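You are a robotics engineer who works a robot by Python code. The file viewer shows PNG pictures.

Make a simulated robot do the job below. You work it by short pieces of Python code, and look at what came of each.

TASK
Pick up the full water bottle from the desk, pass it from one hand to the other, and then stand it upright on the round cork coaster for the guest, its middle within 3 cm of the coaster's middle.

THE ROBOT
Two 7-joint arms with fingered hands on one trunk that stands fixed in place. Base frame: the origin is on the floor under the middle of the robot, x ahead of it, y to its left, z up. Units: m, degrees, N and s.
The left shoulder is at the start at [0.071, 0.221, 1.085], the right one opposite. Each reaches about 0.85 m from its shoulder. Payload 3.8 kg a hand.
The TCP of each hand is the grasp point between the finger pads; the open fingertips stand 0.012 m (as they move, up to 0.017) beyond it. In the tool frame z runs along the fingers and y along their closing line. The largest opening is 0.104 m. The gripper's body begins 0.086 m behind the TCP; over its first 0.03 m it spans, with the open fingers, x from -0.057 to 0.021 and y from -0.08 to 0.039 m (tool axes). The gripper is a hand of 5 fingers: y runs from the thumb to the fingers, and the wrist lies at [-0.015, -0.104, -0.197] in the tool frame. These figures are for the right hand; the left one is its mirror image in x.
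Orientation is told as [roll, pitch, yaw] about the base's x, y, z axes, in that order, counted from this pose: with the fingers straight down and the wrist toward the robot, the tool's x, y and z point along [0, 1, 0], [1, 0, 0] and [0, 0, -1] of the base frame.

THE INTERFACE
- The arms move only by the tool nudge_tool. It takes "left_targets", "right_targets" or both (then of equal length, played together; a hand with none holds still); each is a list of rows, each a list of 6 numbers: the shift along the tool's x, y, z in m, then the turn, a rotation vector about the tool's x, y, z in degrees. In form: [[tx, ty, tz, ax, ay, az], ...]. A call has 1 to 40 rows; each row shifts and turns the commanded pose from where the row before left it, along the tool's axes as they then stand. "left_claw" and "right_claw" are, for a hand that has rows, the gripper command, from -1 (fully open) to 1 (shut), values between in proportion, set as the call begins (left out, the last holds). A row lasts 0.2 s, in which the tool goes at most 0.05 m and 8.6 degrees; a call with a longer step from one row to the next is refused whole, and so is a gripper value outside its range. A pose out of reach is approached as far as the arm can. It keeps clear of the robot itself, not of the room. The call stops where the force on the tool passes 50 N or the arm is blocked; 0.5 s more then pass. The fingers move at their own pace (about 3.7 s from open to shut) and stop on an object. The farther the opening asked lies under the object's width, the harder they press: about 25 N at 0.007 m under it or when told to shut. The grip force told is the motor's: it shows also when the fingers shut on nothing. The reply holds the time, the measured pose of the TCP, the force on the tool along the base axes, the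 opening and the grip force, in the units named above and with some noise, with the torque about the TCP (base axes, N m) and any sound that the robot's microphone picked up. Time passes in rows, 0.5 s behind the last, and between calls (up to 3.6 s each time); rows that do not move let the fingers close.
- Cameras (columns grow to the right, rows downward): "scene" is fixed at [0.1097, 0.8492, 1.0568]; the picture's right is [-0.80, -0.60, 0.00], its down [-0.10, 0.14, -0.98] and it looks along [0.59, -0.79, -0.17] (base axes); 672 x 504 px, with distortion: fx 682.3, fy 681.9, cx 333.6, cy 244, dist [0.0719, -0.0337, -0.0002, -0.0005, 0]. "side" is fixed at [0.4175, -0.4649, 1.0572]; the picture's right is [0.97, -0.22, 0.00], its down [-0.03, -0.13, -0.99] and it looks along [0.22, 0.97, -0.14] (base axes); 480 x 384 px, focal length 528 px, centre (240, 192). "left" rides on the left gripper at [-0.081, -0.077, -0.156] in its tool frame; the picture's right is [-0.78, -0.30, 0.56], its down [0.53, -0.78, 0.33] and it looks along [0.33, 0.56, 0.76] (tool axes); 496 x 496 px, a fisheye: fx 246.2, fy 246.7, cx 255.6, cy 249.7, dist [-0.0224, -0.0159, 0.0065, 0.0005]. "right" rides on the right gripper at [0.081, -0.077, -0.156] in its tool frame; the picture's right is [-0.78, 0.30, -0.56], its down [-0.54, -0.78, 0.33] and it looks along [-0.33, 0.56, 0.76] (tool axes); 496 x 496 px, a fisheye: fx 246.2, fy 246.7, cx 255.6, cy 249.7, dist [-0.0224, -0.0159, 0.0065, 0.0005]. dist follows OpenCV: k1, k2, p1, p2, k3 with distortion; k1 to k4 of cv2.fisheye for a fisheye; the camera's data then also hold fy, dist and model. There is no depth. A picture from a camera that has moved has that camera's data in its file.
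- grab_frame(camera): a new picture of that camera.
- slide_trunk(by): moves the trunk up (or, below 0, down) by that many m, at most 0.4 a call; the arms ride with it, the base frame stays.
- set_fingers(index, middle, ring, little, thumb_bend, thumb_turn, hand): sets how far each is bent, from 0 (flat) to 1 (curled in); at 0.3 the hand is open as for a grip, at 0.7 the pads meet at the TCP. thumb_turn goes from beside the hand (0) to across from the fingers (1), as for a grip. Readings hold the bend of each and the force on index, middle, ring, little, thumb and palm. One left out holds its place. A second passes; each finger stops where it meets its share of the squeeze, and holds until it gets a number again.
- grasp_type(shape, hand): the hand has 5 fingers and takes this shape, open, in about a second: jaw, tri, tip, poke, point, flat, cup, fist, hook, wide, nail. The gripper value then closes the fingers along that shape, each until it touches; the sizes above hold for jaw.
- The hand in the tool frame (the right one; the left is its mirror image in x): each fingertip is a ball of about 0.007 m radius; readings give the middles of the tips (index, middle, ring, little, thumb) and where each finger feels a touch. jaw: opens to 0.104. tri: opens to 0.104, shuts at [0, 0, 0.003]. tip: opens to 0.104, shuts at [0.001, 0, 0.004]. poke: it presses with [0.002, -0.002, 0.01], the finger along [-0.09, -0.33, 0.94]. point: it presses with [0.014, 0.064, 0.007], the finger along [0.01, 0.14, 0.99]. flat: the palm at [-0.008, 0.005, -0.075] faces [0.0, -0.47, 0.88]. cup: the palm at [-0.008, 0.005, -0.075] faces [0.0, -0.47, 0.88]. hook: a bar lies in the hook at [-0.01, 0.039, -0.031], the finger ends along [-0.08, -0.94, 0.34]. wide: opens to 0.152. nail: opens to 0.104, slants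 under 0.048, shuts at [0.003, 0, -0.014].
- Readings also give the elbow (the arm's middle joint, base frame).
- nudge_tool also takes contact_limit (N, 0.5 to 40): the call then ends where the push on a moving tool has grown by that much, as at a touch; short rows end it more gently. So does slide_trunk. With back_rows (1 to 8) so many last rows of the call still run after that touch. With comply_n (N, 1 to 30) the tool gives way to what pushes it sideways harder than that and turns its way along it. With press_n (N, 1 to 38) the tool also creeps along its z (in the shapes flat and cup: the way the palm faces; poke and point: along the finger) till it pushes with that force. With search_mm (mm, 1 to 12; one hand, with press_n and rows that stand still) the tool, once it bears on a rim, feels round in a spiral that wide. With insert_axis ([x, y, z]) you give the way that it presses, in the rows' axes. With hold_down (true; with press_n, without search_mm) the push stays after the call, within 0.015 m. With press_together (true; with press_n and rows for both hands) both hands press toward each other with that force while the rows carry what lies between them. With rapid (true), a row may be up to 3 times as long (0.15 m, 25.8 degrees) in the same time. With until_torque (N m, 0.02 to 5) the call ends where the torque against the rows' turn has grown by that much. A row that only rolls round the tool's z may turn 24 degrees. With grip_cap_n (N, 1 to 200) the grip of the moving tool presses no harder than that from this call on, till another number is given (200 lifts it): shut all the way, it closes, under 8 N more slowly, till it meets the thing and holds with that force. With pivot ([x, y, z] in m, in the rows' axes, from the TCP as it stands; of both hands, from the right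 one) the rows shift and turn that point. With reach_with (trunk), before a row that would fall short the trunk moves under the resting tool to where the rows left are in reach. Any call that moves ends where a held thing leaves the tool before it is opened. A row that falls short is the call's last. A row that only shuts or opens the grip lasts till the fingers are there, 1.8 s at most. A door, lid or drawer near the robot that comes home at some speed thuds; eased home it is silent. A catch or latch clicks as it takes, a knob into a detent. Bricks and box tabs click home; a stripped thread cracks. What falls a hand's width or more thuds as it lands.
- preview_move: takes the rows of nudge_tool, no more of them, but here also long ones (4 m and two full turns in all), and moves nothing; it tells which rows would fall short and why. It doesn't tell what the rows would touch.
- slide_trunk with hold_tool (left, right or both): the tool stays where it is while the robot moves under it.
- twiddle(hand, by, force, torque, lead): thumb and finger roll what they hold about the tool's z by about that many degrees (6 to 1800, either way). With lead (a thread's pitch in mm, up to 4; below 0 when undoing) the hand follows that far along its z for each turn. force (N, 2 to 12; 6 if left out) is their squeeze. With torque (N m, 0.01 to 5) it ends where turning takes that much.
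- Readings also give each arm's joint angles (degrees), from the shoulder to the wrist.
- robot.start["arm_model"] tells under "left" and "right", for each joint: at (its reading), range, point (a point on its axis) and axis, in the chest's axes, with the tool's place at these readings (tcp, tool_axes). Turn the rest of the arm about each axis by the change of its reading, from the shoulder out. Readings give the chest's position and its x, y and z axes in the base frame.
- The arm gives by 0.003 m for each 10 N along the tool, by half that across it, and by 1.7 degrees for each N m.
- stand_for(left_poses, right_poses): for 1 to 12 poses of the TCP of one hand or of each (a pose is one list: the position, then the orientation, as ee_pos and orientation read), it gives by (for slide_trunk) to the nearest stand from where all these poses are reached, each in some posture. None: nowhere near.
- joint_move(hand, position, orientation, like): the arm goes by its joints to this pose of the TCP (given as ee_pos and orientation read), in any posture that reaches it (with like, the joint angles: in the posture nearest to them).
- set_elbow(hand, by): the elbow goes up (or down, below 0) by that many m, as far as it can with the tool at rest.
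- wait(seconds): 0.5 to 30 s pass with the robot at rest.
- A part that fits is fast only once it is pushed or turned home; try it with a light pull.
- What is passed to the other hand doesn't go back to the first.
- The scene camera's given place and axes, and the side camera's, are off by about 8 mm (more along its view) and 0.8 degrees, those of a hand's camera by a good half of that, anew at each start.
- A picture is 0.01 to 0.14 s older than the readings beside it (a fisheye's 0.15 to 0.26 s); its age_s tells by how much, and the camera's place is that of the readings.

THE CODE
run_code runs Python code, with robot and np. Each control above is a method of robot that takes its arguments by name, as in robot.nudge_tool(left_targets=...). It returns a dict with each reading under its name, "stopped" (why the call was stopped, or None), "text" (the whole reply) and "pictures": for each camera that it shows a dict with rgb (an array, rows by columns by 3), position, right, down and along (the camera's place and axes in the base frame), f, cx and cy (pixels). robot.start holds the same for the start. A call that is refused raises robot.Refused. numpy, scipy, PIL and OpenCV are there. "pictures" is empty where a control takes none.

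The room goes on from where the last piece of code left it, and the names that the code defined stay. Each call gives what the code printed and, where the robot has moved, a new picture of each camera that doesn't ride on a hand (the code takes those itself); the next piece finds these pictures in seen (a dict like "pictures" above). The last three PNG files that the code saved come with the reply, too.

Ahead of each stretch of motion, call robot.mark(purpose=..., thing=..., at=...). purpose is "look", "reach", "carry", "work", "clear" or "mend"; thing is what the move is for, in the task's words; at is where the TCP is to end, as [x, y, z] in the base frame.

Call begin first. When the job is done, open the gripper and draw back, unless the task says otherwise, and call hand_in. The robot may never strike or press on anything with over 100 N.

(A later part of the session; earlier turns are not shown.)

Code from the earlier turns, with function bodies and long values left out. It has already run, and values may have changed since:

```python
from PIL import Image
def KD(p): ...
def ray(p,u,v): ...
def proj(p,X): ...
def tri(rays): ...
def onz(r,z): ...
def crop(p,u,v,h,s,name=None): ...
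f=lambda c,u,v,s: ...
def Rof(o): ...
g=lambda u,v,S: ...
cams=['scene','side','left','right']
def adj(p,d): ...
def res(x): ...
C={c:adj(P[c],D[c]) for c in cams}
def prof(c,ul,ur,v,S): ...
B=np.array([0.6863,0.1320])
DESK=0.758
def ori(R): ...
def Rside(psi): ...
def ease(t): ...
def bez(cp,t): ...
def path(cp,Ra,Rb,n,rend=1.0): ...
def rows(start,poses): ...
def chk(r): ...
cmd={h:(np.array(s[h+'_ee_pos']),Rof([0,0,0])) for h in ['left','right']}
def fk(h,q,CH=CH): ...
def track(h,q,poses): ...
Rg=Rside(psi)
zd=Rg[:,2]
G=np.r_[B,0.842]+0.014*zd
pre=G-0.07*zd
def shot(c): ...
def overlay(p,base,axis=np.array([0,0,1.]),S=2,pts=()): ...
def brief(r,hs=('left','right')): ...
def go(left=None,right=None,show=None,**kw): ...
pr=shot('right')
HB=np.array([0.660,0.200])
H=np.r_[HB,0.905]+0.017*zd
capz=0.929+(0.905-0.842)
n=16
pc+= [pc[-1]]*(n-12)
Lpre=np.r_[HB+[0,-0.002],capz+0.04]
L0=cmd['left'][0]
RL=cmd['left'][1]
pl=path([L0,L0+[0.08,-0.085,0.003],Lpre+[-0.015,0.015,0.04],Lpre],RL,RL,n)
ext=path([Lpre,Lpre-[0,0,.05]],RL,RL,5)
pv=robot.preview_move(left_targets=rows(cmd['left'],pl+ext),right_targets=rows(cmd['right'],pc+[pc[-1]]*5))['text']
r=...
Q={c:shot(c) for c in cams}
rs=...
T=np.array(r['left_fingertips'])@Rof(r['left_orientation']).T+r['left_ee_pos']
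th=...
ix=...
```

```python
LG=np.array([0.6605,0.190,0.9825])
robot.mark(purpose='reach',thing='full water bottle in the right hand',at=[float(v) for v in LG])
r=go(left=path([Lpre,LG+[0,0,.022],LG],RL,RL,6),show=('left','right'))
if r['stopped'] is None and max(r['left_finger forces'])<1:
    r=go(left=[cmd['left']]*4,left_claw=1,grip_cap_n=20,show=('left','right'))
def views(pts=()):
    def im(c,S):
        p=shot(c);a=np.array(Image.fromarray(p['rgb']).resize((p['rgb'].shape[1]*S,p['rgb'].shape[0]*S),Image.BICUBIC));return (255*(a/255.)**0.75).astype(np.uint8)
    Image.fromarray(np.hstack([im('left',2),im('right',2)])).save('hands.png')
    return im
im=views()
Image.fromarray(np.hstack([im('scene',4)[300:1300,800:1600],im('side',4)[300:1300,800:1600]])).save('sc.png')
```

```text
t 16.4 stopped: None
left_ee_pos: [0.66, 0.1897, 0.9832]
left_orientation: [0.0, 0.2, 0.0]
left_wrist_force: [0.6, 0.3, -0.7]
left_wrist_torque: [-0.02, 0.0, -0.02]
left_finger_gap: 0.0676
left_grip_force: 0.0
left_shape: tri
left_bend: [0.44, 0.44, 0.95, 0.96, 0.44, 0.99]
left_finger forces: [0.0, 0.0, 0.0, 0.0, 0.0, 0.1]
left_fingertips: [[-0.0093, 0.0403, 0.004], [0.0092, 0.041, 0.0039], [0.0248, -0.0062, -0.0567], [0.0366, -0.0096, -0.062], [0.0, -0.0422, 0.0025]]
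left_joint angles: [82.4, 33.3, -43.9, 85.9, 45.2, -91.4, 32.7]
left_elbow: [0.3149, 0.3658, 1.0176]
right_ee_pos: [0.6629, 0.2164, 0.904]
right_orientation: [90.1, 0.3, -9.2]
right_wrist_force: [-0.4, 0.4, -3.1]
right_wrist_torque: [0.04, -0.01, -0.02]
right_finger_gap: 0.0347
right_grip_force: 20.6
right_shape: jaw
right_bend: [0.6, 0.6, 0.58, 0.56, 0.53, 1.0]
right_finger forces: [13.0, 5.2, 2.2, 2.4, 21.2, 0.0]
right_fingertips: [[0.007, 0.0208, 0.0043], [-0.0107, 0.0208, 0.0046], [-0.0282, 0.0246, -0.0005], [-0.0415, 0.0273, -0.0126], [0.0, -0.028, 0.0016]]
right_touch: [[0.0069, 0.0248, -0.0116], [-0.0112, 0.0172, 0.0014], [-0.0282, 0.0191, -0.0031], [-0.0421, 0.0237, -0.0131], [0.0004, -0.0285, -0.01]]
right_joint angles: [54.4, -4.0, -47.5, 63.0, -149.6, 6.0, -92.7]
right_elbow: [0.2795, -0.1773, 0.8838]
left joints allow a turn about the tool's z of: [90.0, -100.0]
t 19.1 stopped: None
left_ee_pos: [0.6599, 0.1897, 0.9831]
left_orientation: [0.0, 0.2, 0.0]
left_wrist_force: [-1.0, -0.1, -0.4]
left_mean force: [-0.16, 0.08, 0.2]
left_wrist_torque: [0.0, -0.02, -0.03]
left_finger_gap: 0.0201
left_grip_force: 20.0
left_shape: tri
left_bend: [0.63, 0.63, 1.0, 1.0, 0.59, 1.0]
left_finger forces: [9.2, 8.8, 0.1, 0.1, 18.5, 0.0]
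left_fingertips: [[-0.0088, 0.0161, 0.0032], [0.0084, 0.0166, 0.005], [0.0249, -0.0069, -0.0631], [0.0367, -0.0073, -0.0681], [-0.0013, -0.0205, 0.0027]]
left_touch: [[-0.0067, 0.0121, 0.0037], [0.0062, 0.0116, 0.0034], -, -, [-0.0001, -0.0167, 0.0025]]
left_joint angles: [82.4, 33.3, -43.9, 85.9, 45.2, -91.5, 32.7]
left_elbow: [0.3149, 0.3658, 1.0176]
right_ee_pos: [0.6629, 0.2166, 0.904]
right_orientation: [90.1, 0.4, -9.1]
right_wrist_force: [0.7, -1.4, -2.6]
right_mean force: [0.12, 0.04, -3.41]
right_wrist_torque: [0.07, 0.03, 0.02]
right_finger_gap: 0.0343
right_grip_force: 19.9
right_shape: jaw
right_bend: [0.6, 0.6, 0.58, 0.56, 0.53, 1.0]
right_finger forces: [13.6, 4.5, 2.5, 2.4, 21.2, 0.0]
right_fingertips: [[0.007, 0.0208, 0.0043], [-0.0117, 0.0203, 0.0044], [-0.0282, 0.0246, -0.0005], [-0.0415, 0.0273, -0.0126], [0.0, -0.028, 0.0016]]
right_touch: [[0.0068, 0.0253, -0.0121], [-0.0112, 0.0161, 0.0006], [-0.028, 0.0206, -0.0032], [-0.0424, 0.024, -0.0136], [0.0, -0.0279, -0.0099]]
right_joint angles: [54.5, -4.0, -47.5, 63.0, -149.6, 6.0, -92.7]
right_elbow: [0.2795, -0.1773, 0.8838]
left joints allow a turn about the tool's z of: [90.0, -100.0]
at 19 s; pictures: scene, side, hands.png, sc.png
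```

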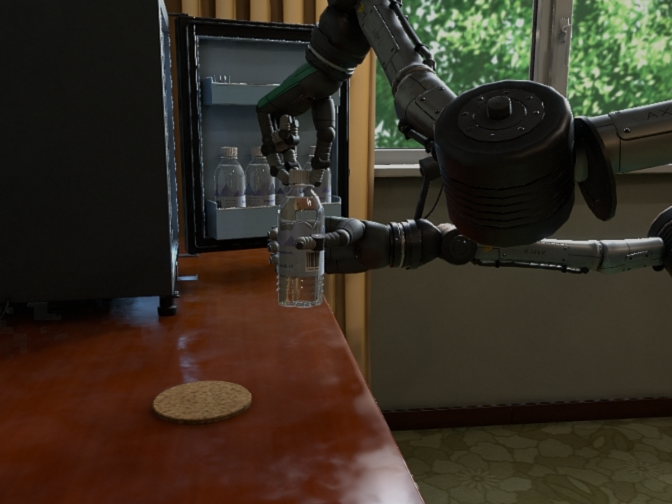

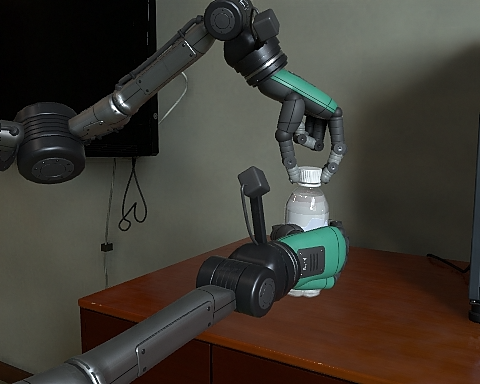

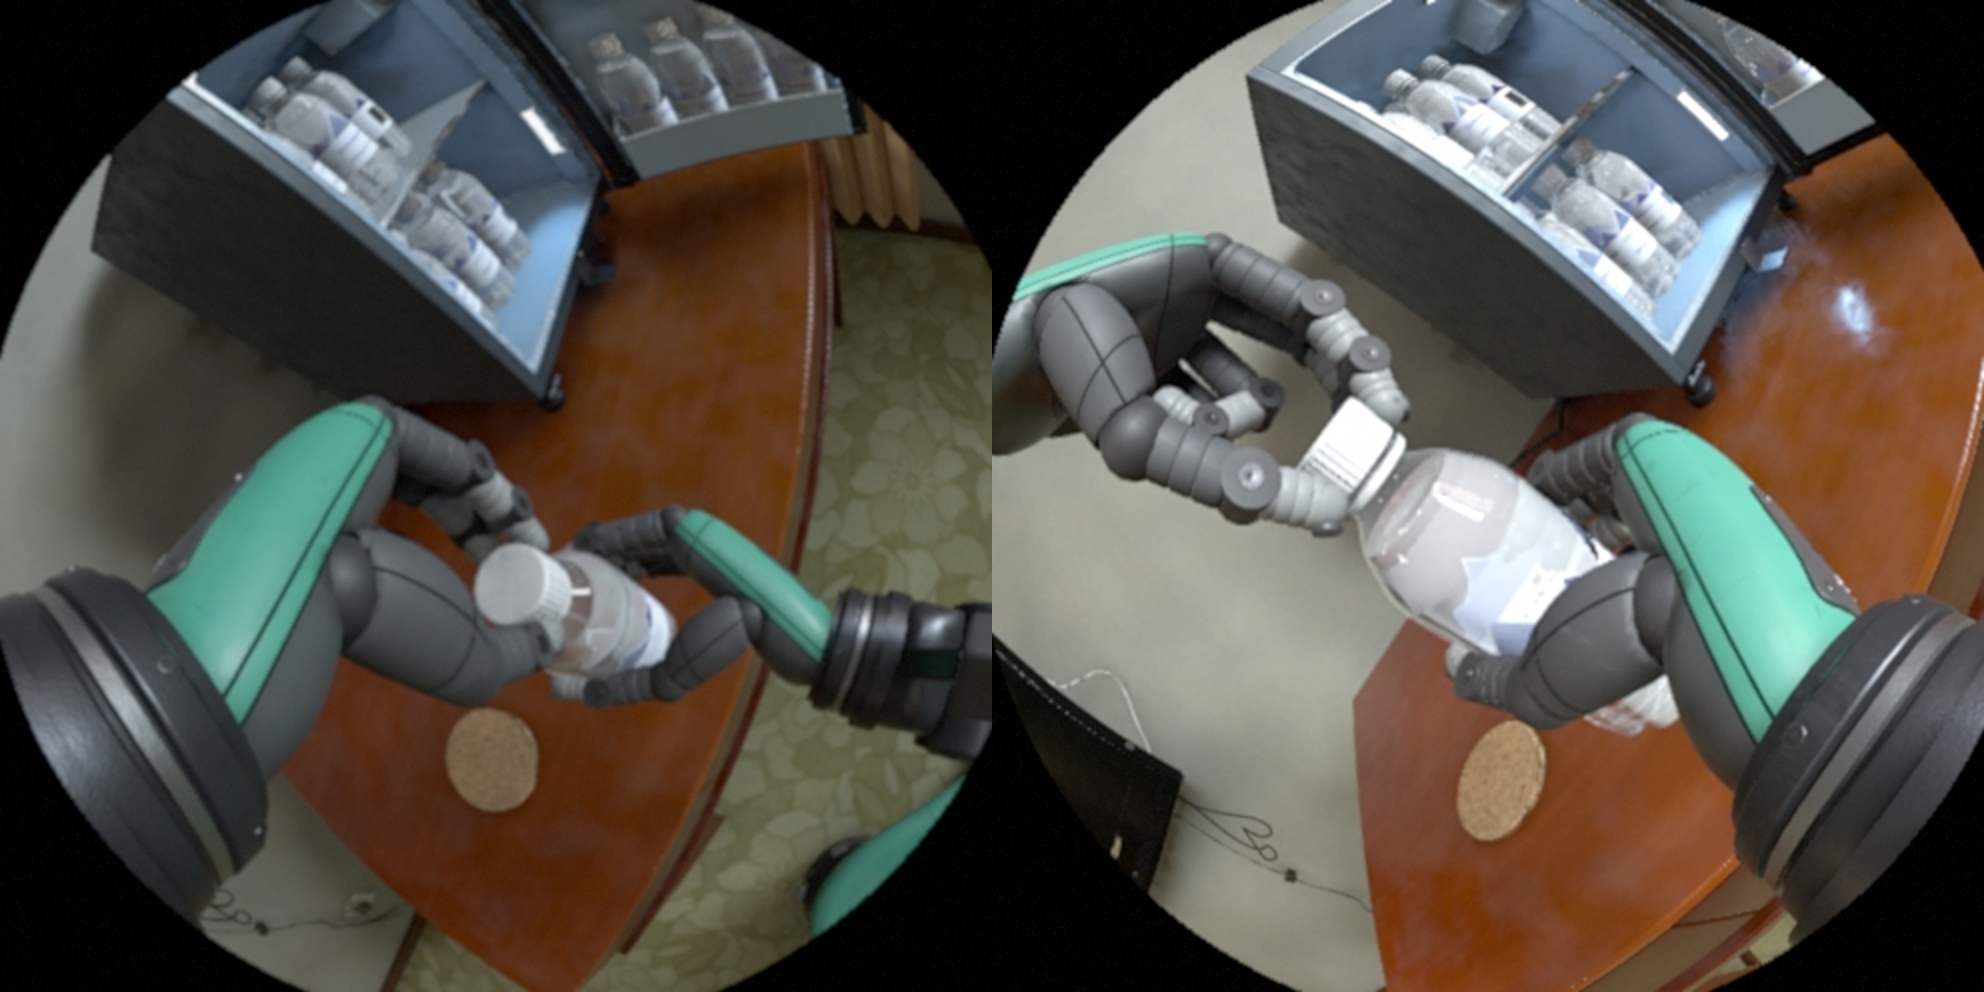

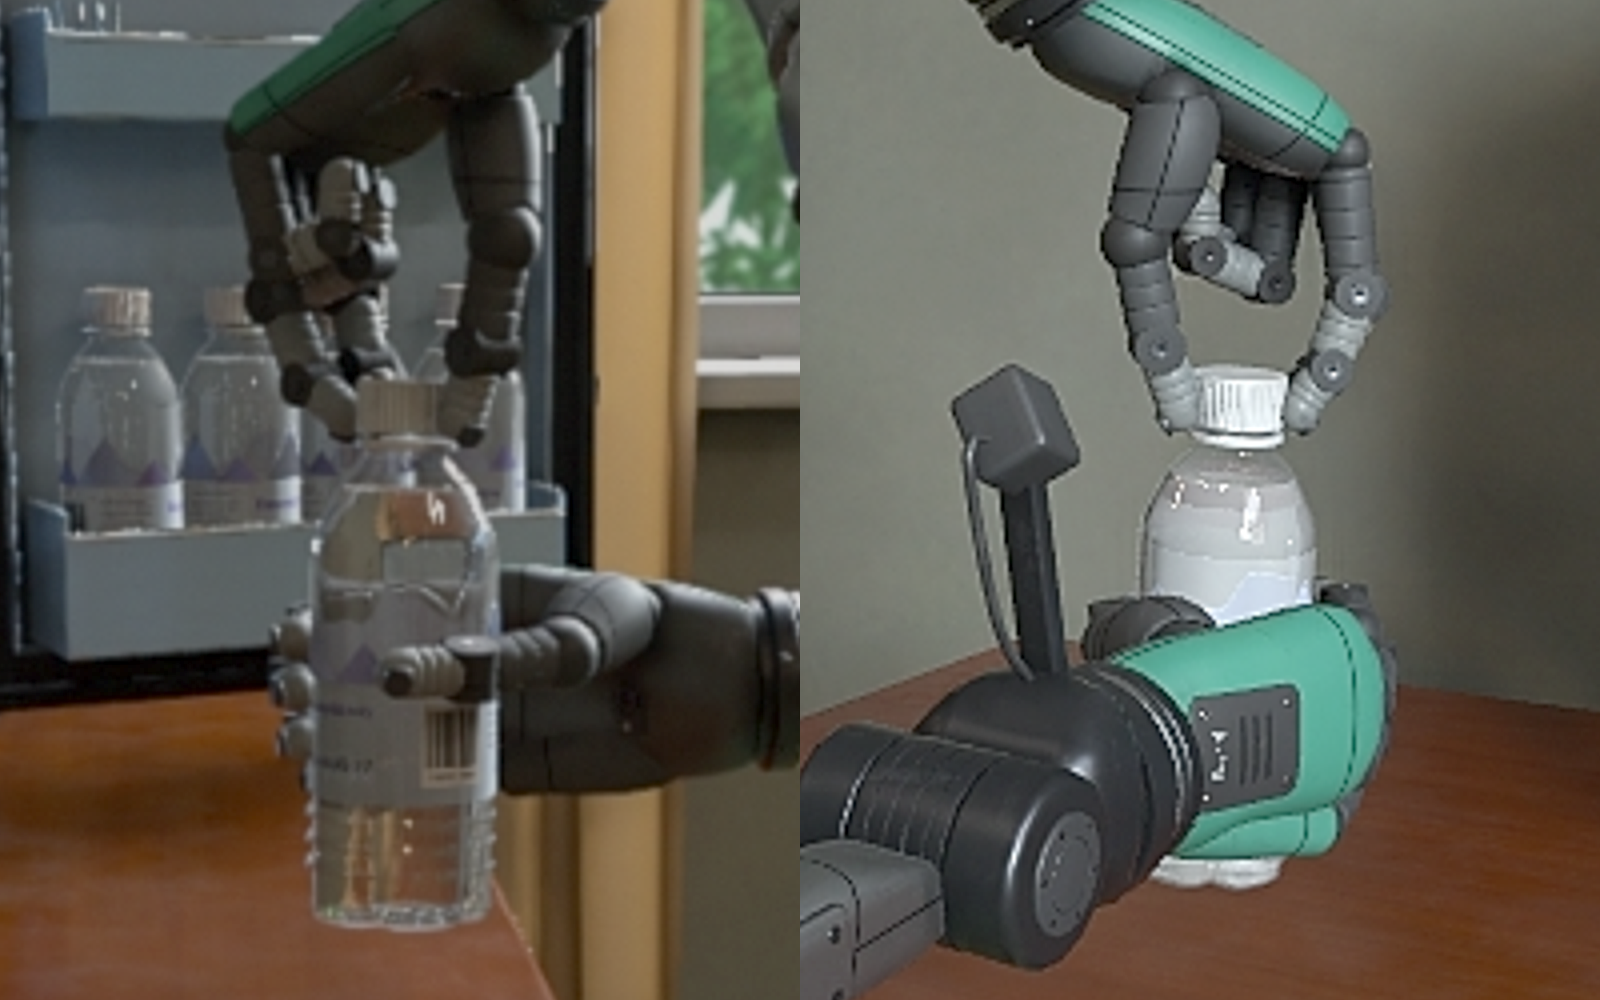

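```python
Rback=H-0.17*zd+np.array([-0.04,0,0.0])
robot.mark(purpose='clear',thing='full water bottle, now in the left hand',at=[float(v) for v in Rback])
r=go(right=[cmd['right']],right_claw=-1,show=('left','right'))
im=views()
Image.fromarray(np.hstack([im('scene',4)[300:1300,800:1600],im('side',4)[300:1300,800:1600]])).save('sc.png')
```

```text
t 20.8 stopped: None
left_ee_pos: [0.6613, 0.1891, 0.9825]
left_orientation: [-0.1, 0.2, 0.0]
left_wrist_force: [-0.5, -0.2, 0.2]
left_mean force: [-0.25, 0.13, -0.02]
left_wrist_torque: [0.03, -0.01, 0.01]
left_finger_gap: 0.0198
left_grip_force: 19.8
left_shape: tri
left_bend: [0.63, 0.63, 1.0, 1.0, 0.59, 1.0]
left_finger forces: [9.1, 9.3, 0.0, 0.1, 18.1, 0.0]
left_fingertips: [[-0.0088, 0.0161, 0.0032], [0.0084, 0.0166, 0.005], [0.025, -0.005, -0.0654], [0.0371, -0.0052, -0.0715], [0.0004, -0.0217, 0.0033]]
left_touch: [[-0.0075, 0.0128, 0.0043], [0.0067, 0.0118, 0.0043], -, -, [-0.0003, -0.0174, 0.0031]]
left_joint angles: [82.3, 33.3, -43.9, 86.0, 45.2, -91.3, 32.7]
left_elbow: [0.3149, 0.3658, 1.0176]
right_ee_pos: [0.6627, 0.2162, 0.9042]
right_orientation: [90.0, 0.3, -9.2]
right_wrist_force: [-0.3, 0.1, -0.2]
right_mean force: [0.33, 0.01, -0.8]
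right_wrist_torque: [0.01, 0.01, 0.03]
right_finger_gap: 0.0983
right_grip_force: 0.1
right_shape: jaw
right_bend: [0.3, 0.3, 0.3, 0.31, 0.34, 0.98]
right_finger forces: [0.0, 0.2, 0.0, 0.0, 0.0, 0.0]
right_fingertips: [[0.0062, 0.0586, 0.0035], [-0.0116, 0.059, 0.0044], [-0.0263, 0.0586, -0.0002], [-0.0431, 0.055, -0.0189], [0.0003, -0.0591, 0.0018]]
right_joint angles: [54.4, -3.9, -47.4, 63.2, -149.7, 6.2, -92.7]
right_elbow: [0.2795, -0.1773, 0.8838]
right joints allow a turn about the tool's z of: [100.0, -40.0]
at 21 s; pictures: scene, side, hands.png, sc.png
```

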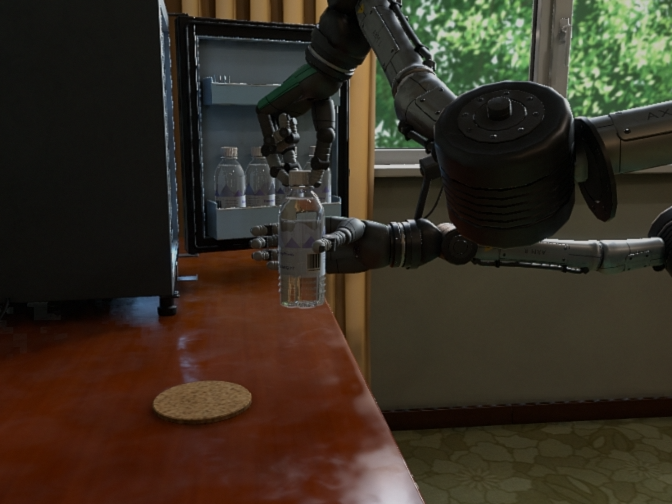

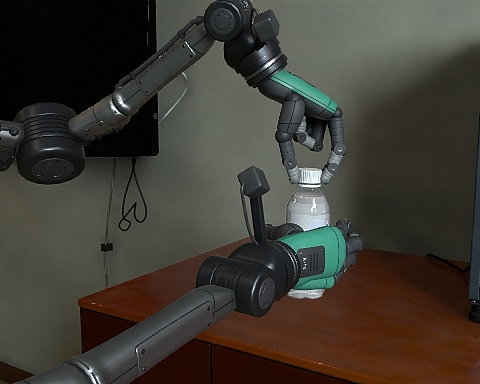

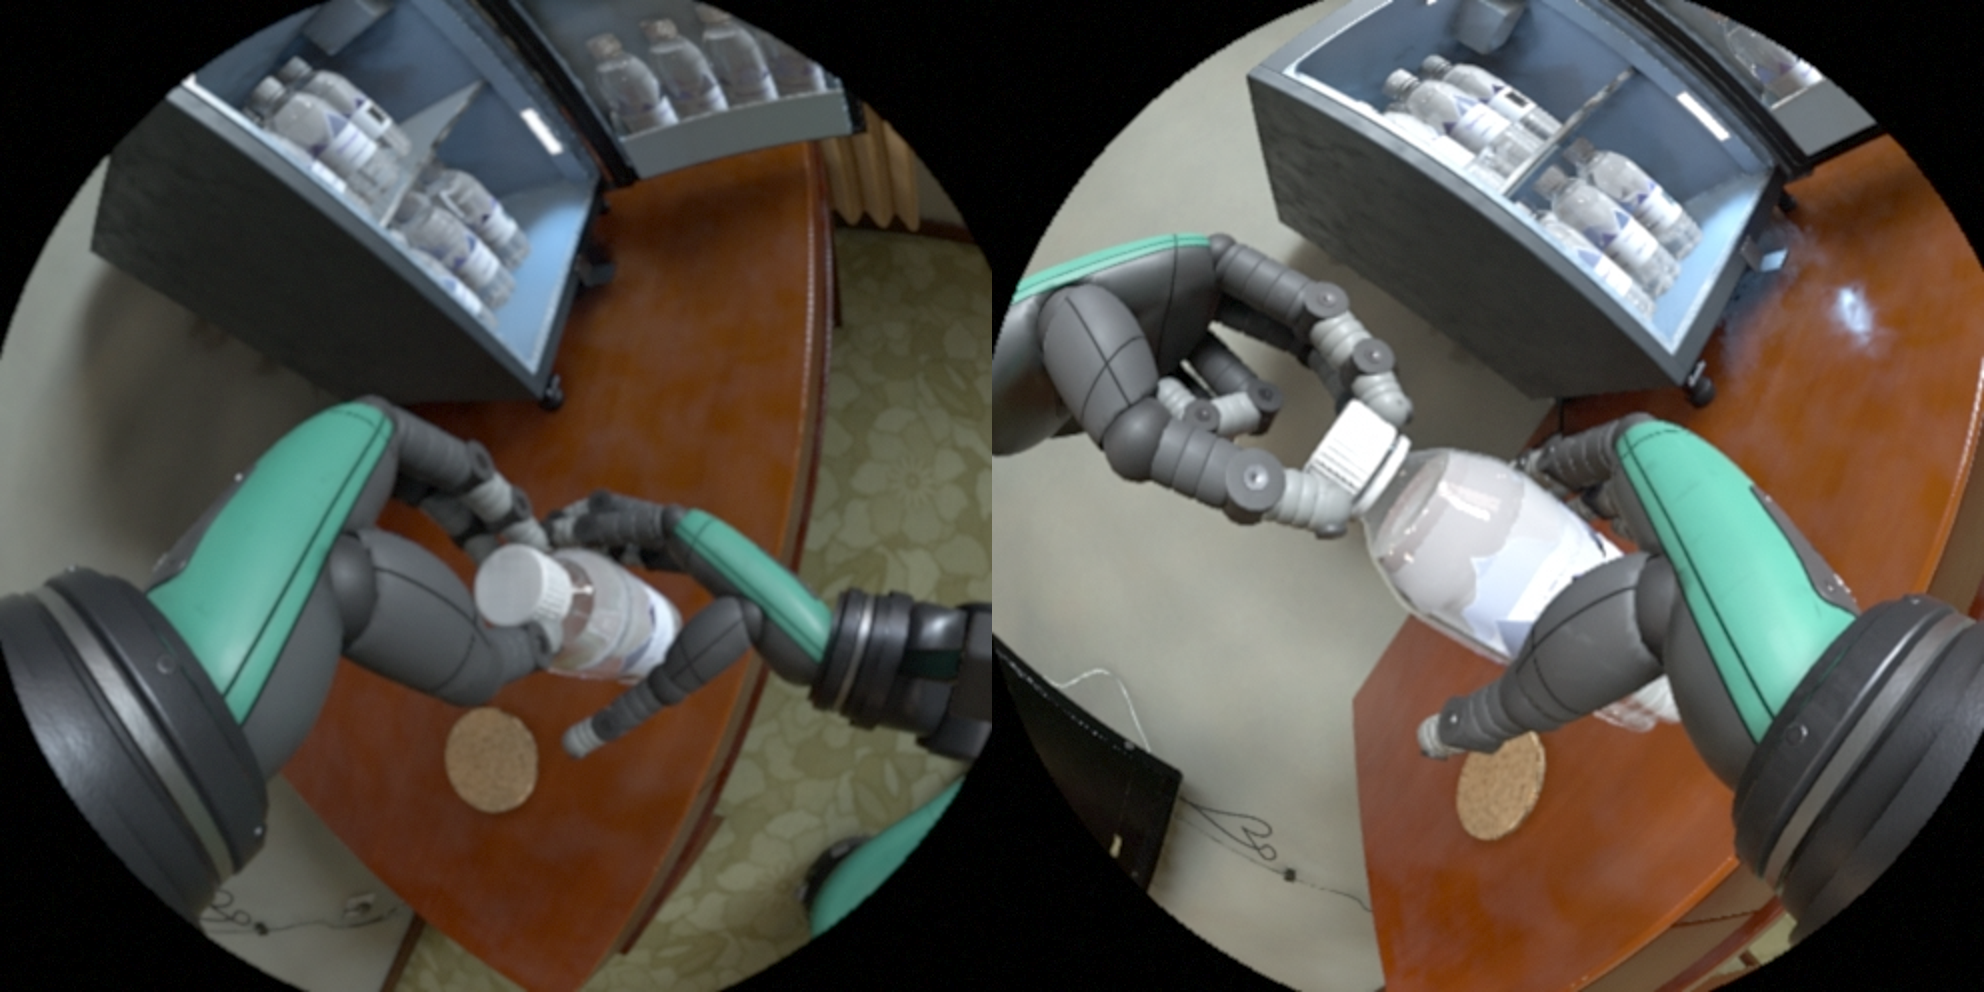

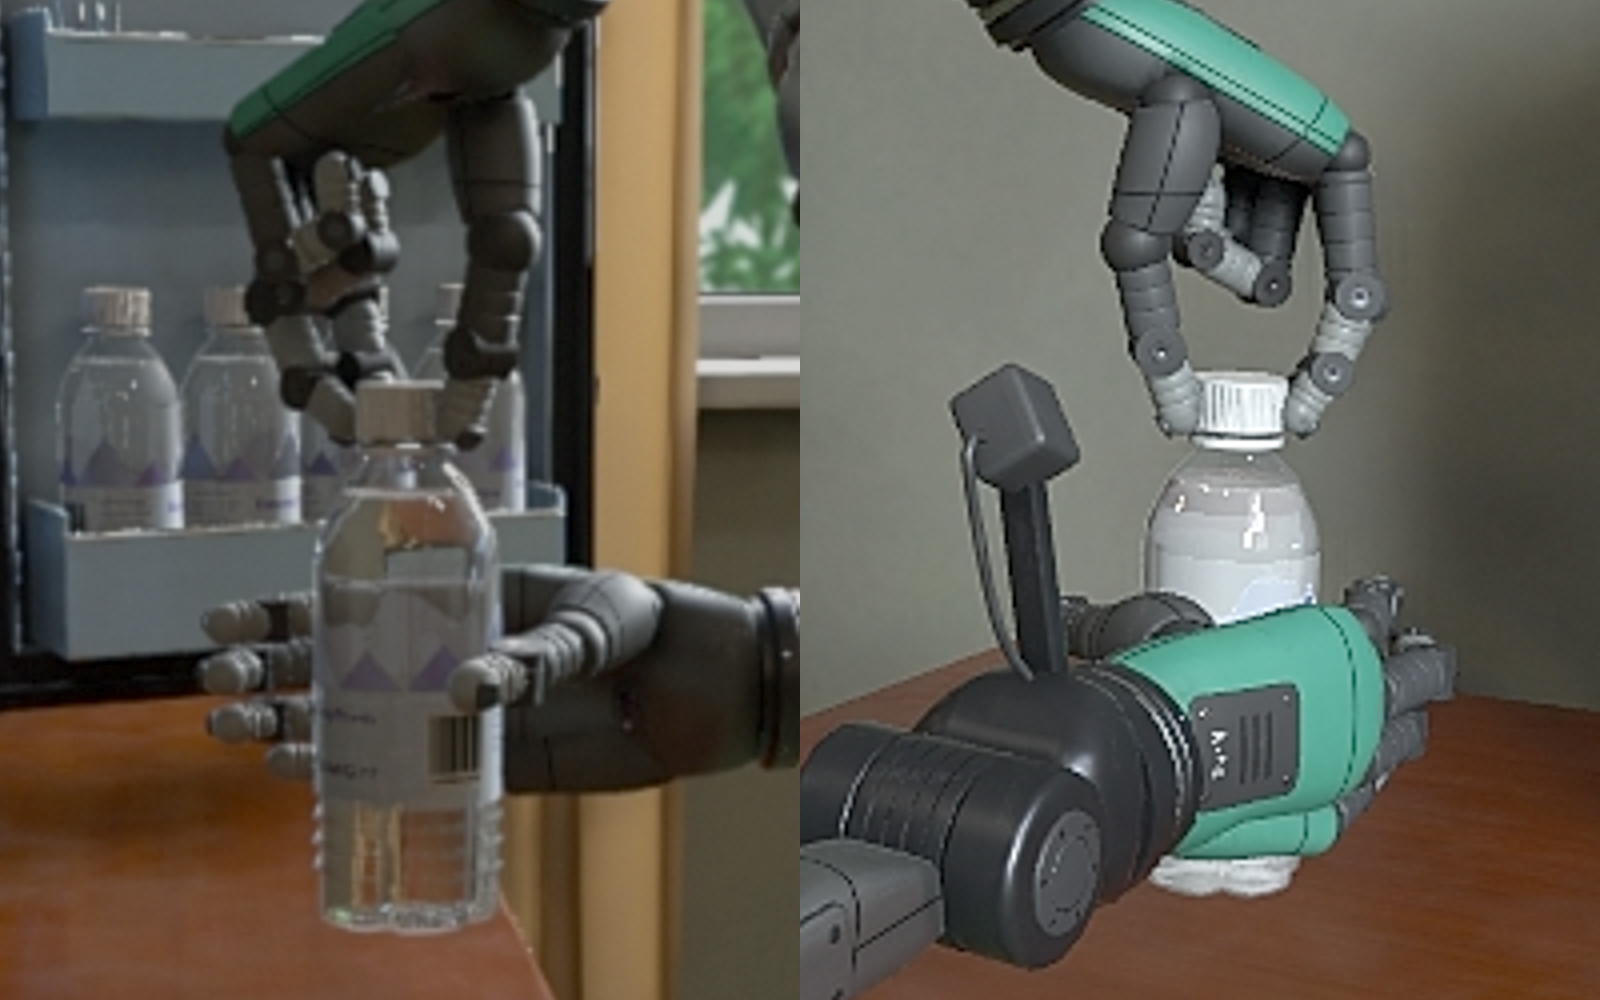

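```python
n=16
Lov=np.array([0.630,0.389,0.940])
pr_=path([H,H-0.09*zd,Rback],Rg,Rg,10);pr_+=[pr_[-1]]*(n-10)
pl=[cmd['left']]+path([LG,LG+[0.0,0.07,0.0],Lov+[0,-0.01,0.04],Lov],RL,RL,n-1)
print(chk(rows(cmd['left'],pl)),chk(rows(cmd['right'],pr_)))
pv=robot.preview_move(left_targets=rows(cmd['left'],pl),right_targets=rows(cmd['right'],pr_))['text'];print(pv)
Qt=track('left',r['left_joint angles'],pl);print('elbow',fk('left',Qt[-1])[2][3])
if pv.startswith('every row'):
    robot.mark(purpose='carry',thing='full water bottle to the round cork coaster',at=[0.630,0.389,0.927])
    r=go(left=pl,right=pr_)
    im=views()
    Image.fromarray(np.hstack([im('scene',4)[750:1750,400:1200],im('side',4)[300:1300,600:1400]])).save('sc.png')
```

```text
(np.float64(0.025118276971963893), np.float64(0.0)) (np.float64(0.02685649683000629), np.float64(0.0))
every row is in reach
left fingertips at the last pose, as now bent (base frame): [[0.646, 0.38, 0.936], [0.646, 0.398, 0.936], [0.625, 0.414, 1.005], [0.625, 0.426, 1.011], [0.609, 0.389, 0.937]]
right fingertips at the last pose, as now bent (base frame): [[0.654, 0.043, 0.911], [0.655, 0.043, 0.894], [0.655, 0.039, 0.877], [0.649, 0.021, 0.862], [0.538, 0.06, 0.905]]
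elbow [0.2273 0.4575 1.0083]
t 24.7 stopped: None
left_ee_pos: [0.6292, 0.3888, 0.9412]
left_orientation: [-0.1, 0.2, 0.0]
left_wrist_force: [0.7, -0.5, -1.1]
left_wrist_torque: [0.0, 0.03, 0.03]
left_finger_gap: 0.0194
left_grip_force: 19.7
left_shape: tri
left_bend: [0.63, 0.63, 1.0, 1.0, 0.6, 1.0]
left_finger forces: [10.1, 8.8, 0.0, 0.0, 18.0, 0.0]
left_fingertips: [[-0.0088, 0.0161, 0.0032], [0.0084, 0.0166, 0.005], [0.0248, -0.004, -0.0663], [0.0371, -0.0052, -0.0715], [-0.0005, -0.0211, 0.0028]]
left_touch: [[-0.0077, 0.0118, 0.0046], [0.0069, 0.0128, 0.0042], -, -, [-0.0002, -0.0172, 0.0027]]
left_joint angles: [67.6, 56.9, -31.8, 86.7, 58.8, -79.5, 14.1]
left_elbow: [0.2274, 0.4553, 1.008]
right_ee_pos: [0.5965, 0.0477, 0.9058]
right_orientation: [90.0, 0.3, -9.2]
right_wrist_force: [0.8, 0.2, 0.7]
right_wrist_torque: [-0.03, 0.04, -0.05]
right_finger_gap: 0.0982
right_grip_force: 0.1
right_shape: jaw
right_bend: [0.3, 0.3, 0.3, 0.31, 0.34, 0.97]
right_finger forces: [0.1, 0.0, 0.1, 0.0, 0.0, 0.1]
right_fingertips: [[0.0062, 0.0586, 0.0035], [-0.0116, 0.059, 0.0044], [-0.0288, 0.0606, 0.0001], [-0.0433, 0.0573, -0.0196], [0.0003, -0.0591, 0.0018]]
right_joint angles: [39.9, 28.9, -44.3, 100.0, -141.0, 9.8, -89.2]
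right_elbow: [0.2127, -0.3439, 0.8605]
left joints allow a turn about the tool's z of: [80.0, -130.0]
right joints allow a turn about the tool's z of: [180.0, -120.0]
at 25 s; pictures: scene, side, hands.png, sc.png
```

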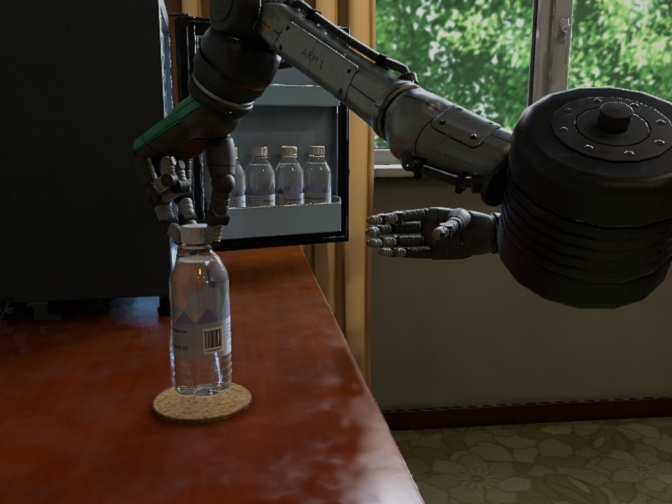

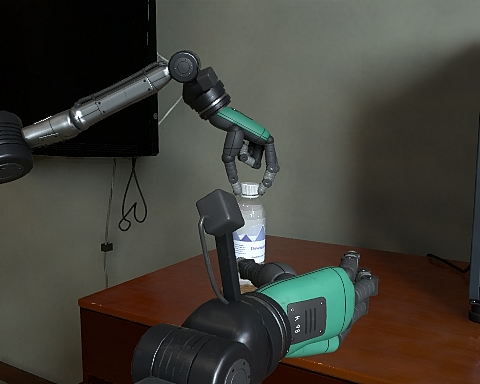

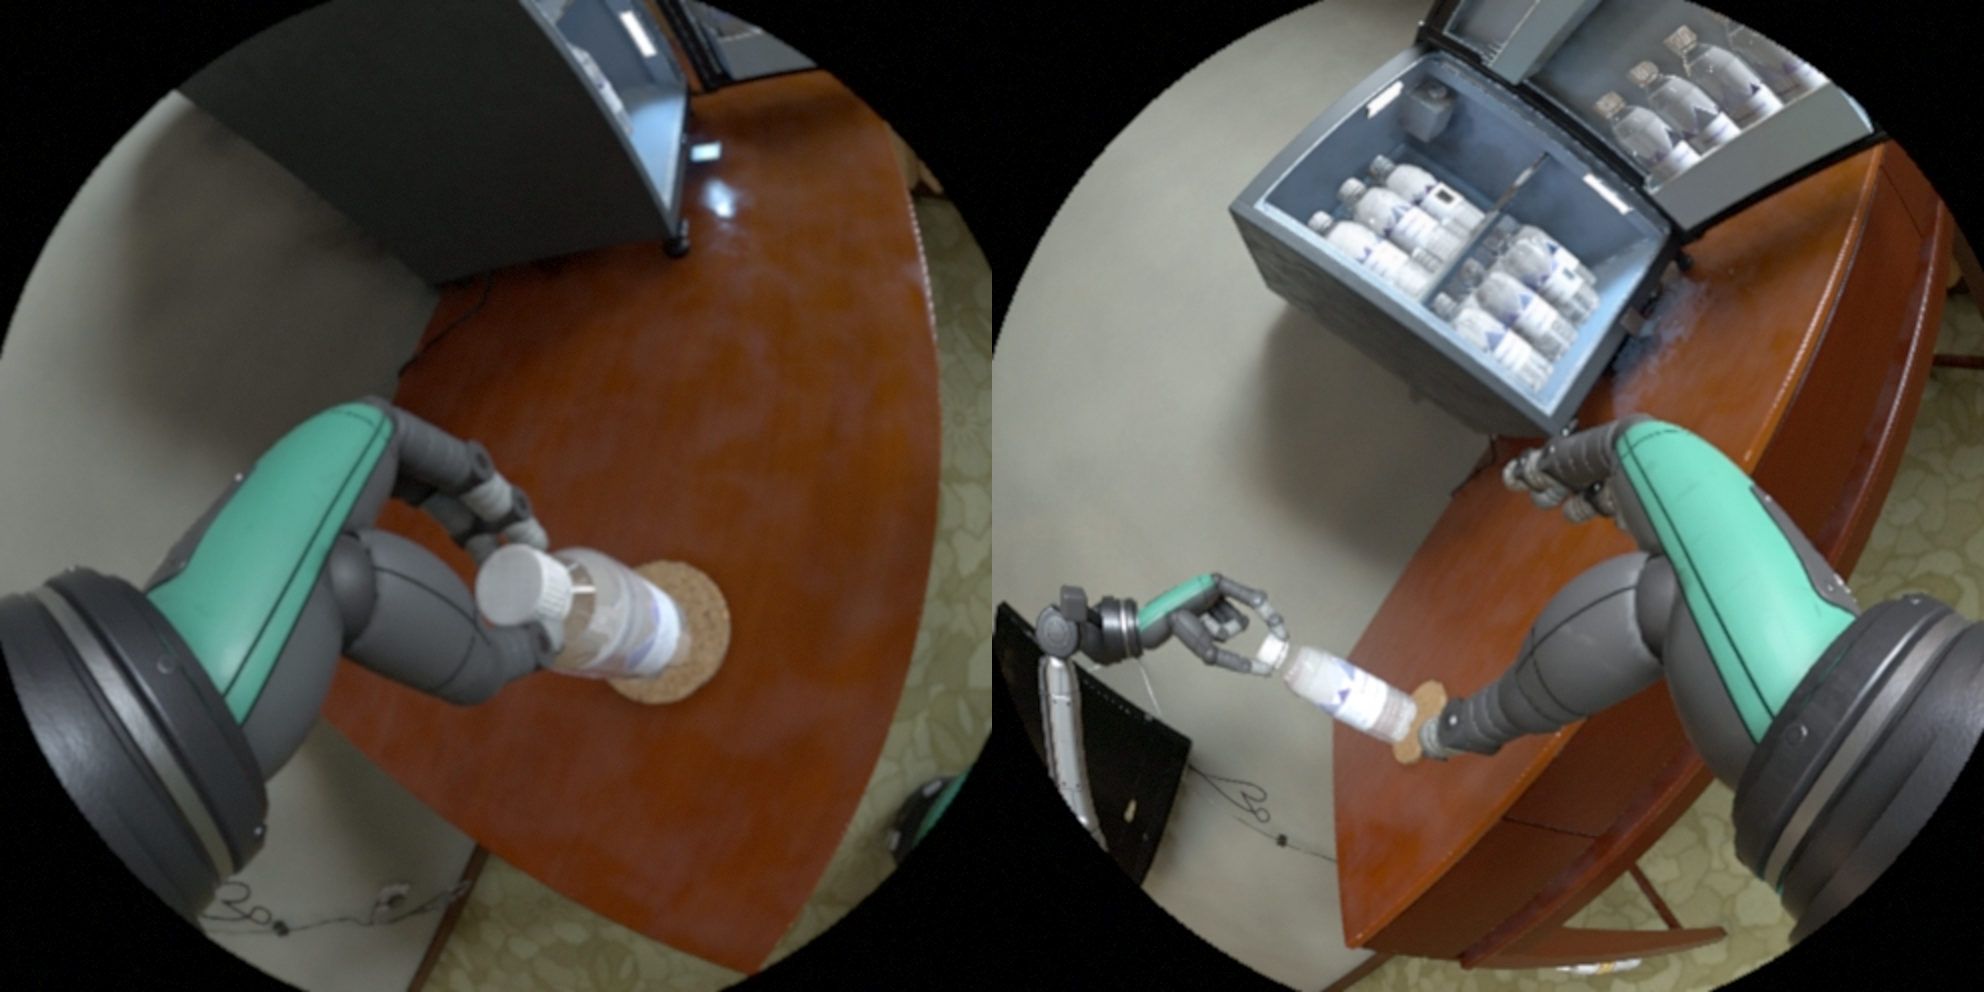

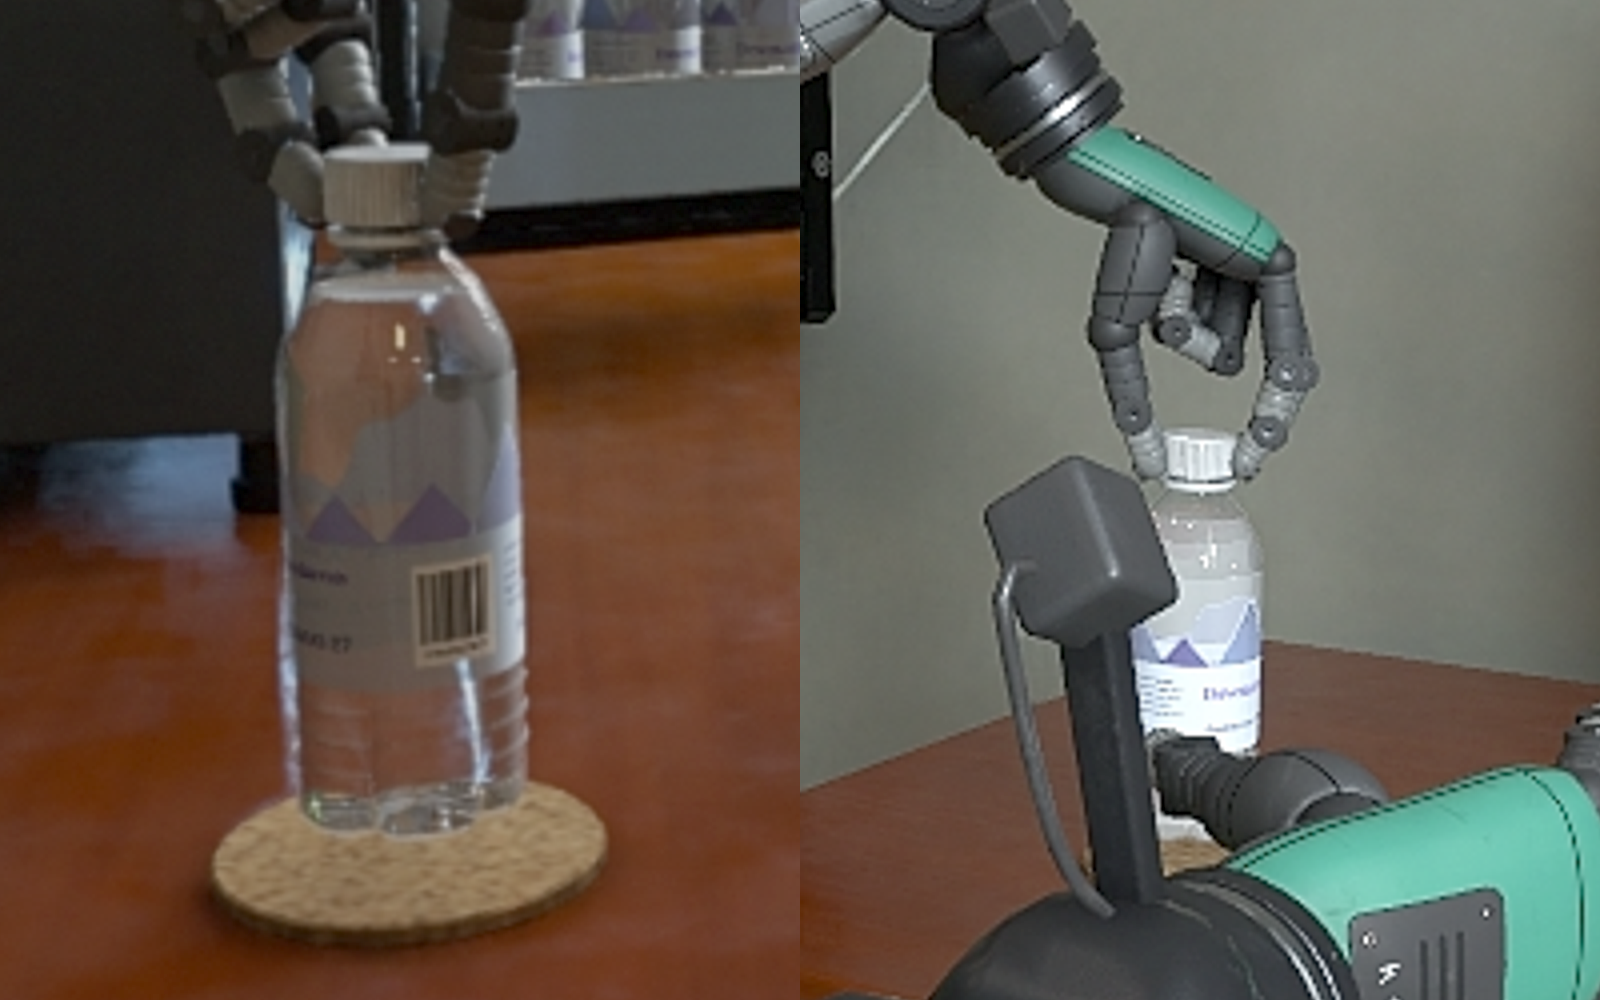

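```python
zs=[0.937,0.934,0.9315,0.930,0.9285,0.927,0.926,0.925]
r=go(left=[(np.array([0.630,0.389,z]),RL) for z in zs],contact_limit=3.0)
im=views()
Image.fromarray(np.hstack([im('scene',4)[750:1750,400:1200],im('side',4)[300:1300,600:1400]])).save('sc.png')
```

```text
t 26.9 stopped: None
left_ee_pos: [0.6302, 0.3885, 0.9284]
left_orientation: [0.0, 0.0, 0.0]
left_wrist_force: [-0.6, 0.0, 1.1]
left_wrist_torque: [-0.01, 0.0, 0.04]
left_finger_gap: 0.0194
left_grip_force: 20.0
left_shape: tri
left_bend: [0.63, 0.63, 1.0, 1.0, 0.6, 1.0]
left_finger forces: [10.0, 9.1, 0.0, 0.0, 18.6, 0.0]
left_fingertips: [[-0.0088, 0.0161, 0.0032], [0.0084, 0.0166, 0.005], [0.0248, -0.004, -0.0663], [0.0371, -0.0052, -0.0715], [-0.0005, -0.0211, 0.0028]]
left_touch: [[-0.0069, 0.0117, 0.004], [0.0069, 0.0122, 0.0038], -, -, [-0.0008, -0.0175, 0.0035]]
left_joint angles: [65.8, 57.1, -31.8, 86.9, 58.5, -77.8, 14.3]
left_elbow: [0.2253, 0.4562, 1.0062]
left joints allow a turn about the tool's z of: [80.0, -130.0]
at 27 s; pictures: scene, side, hands.png, sc.png
```

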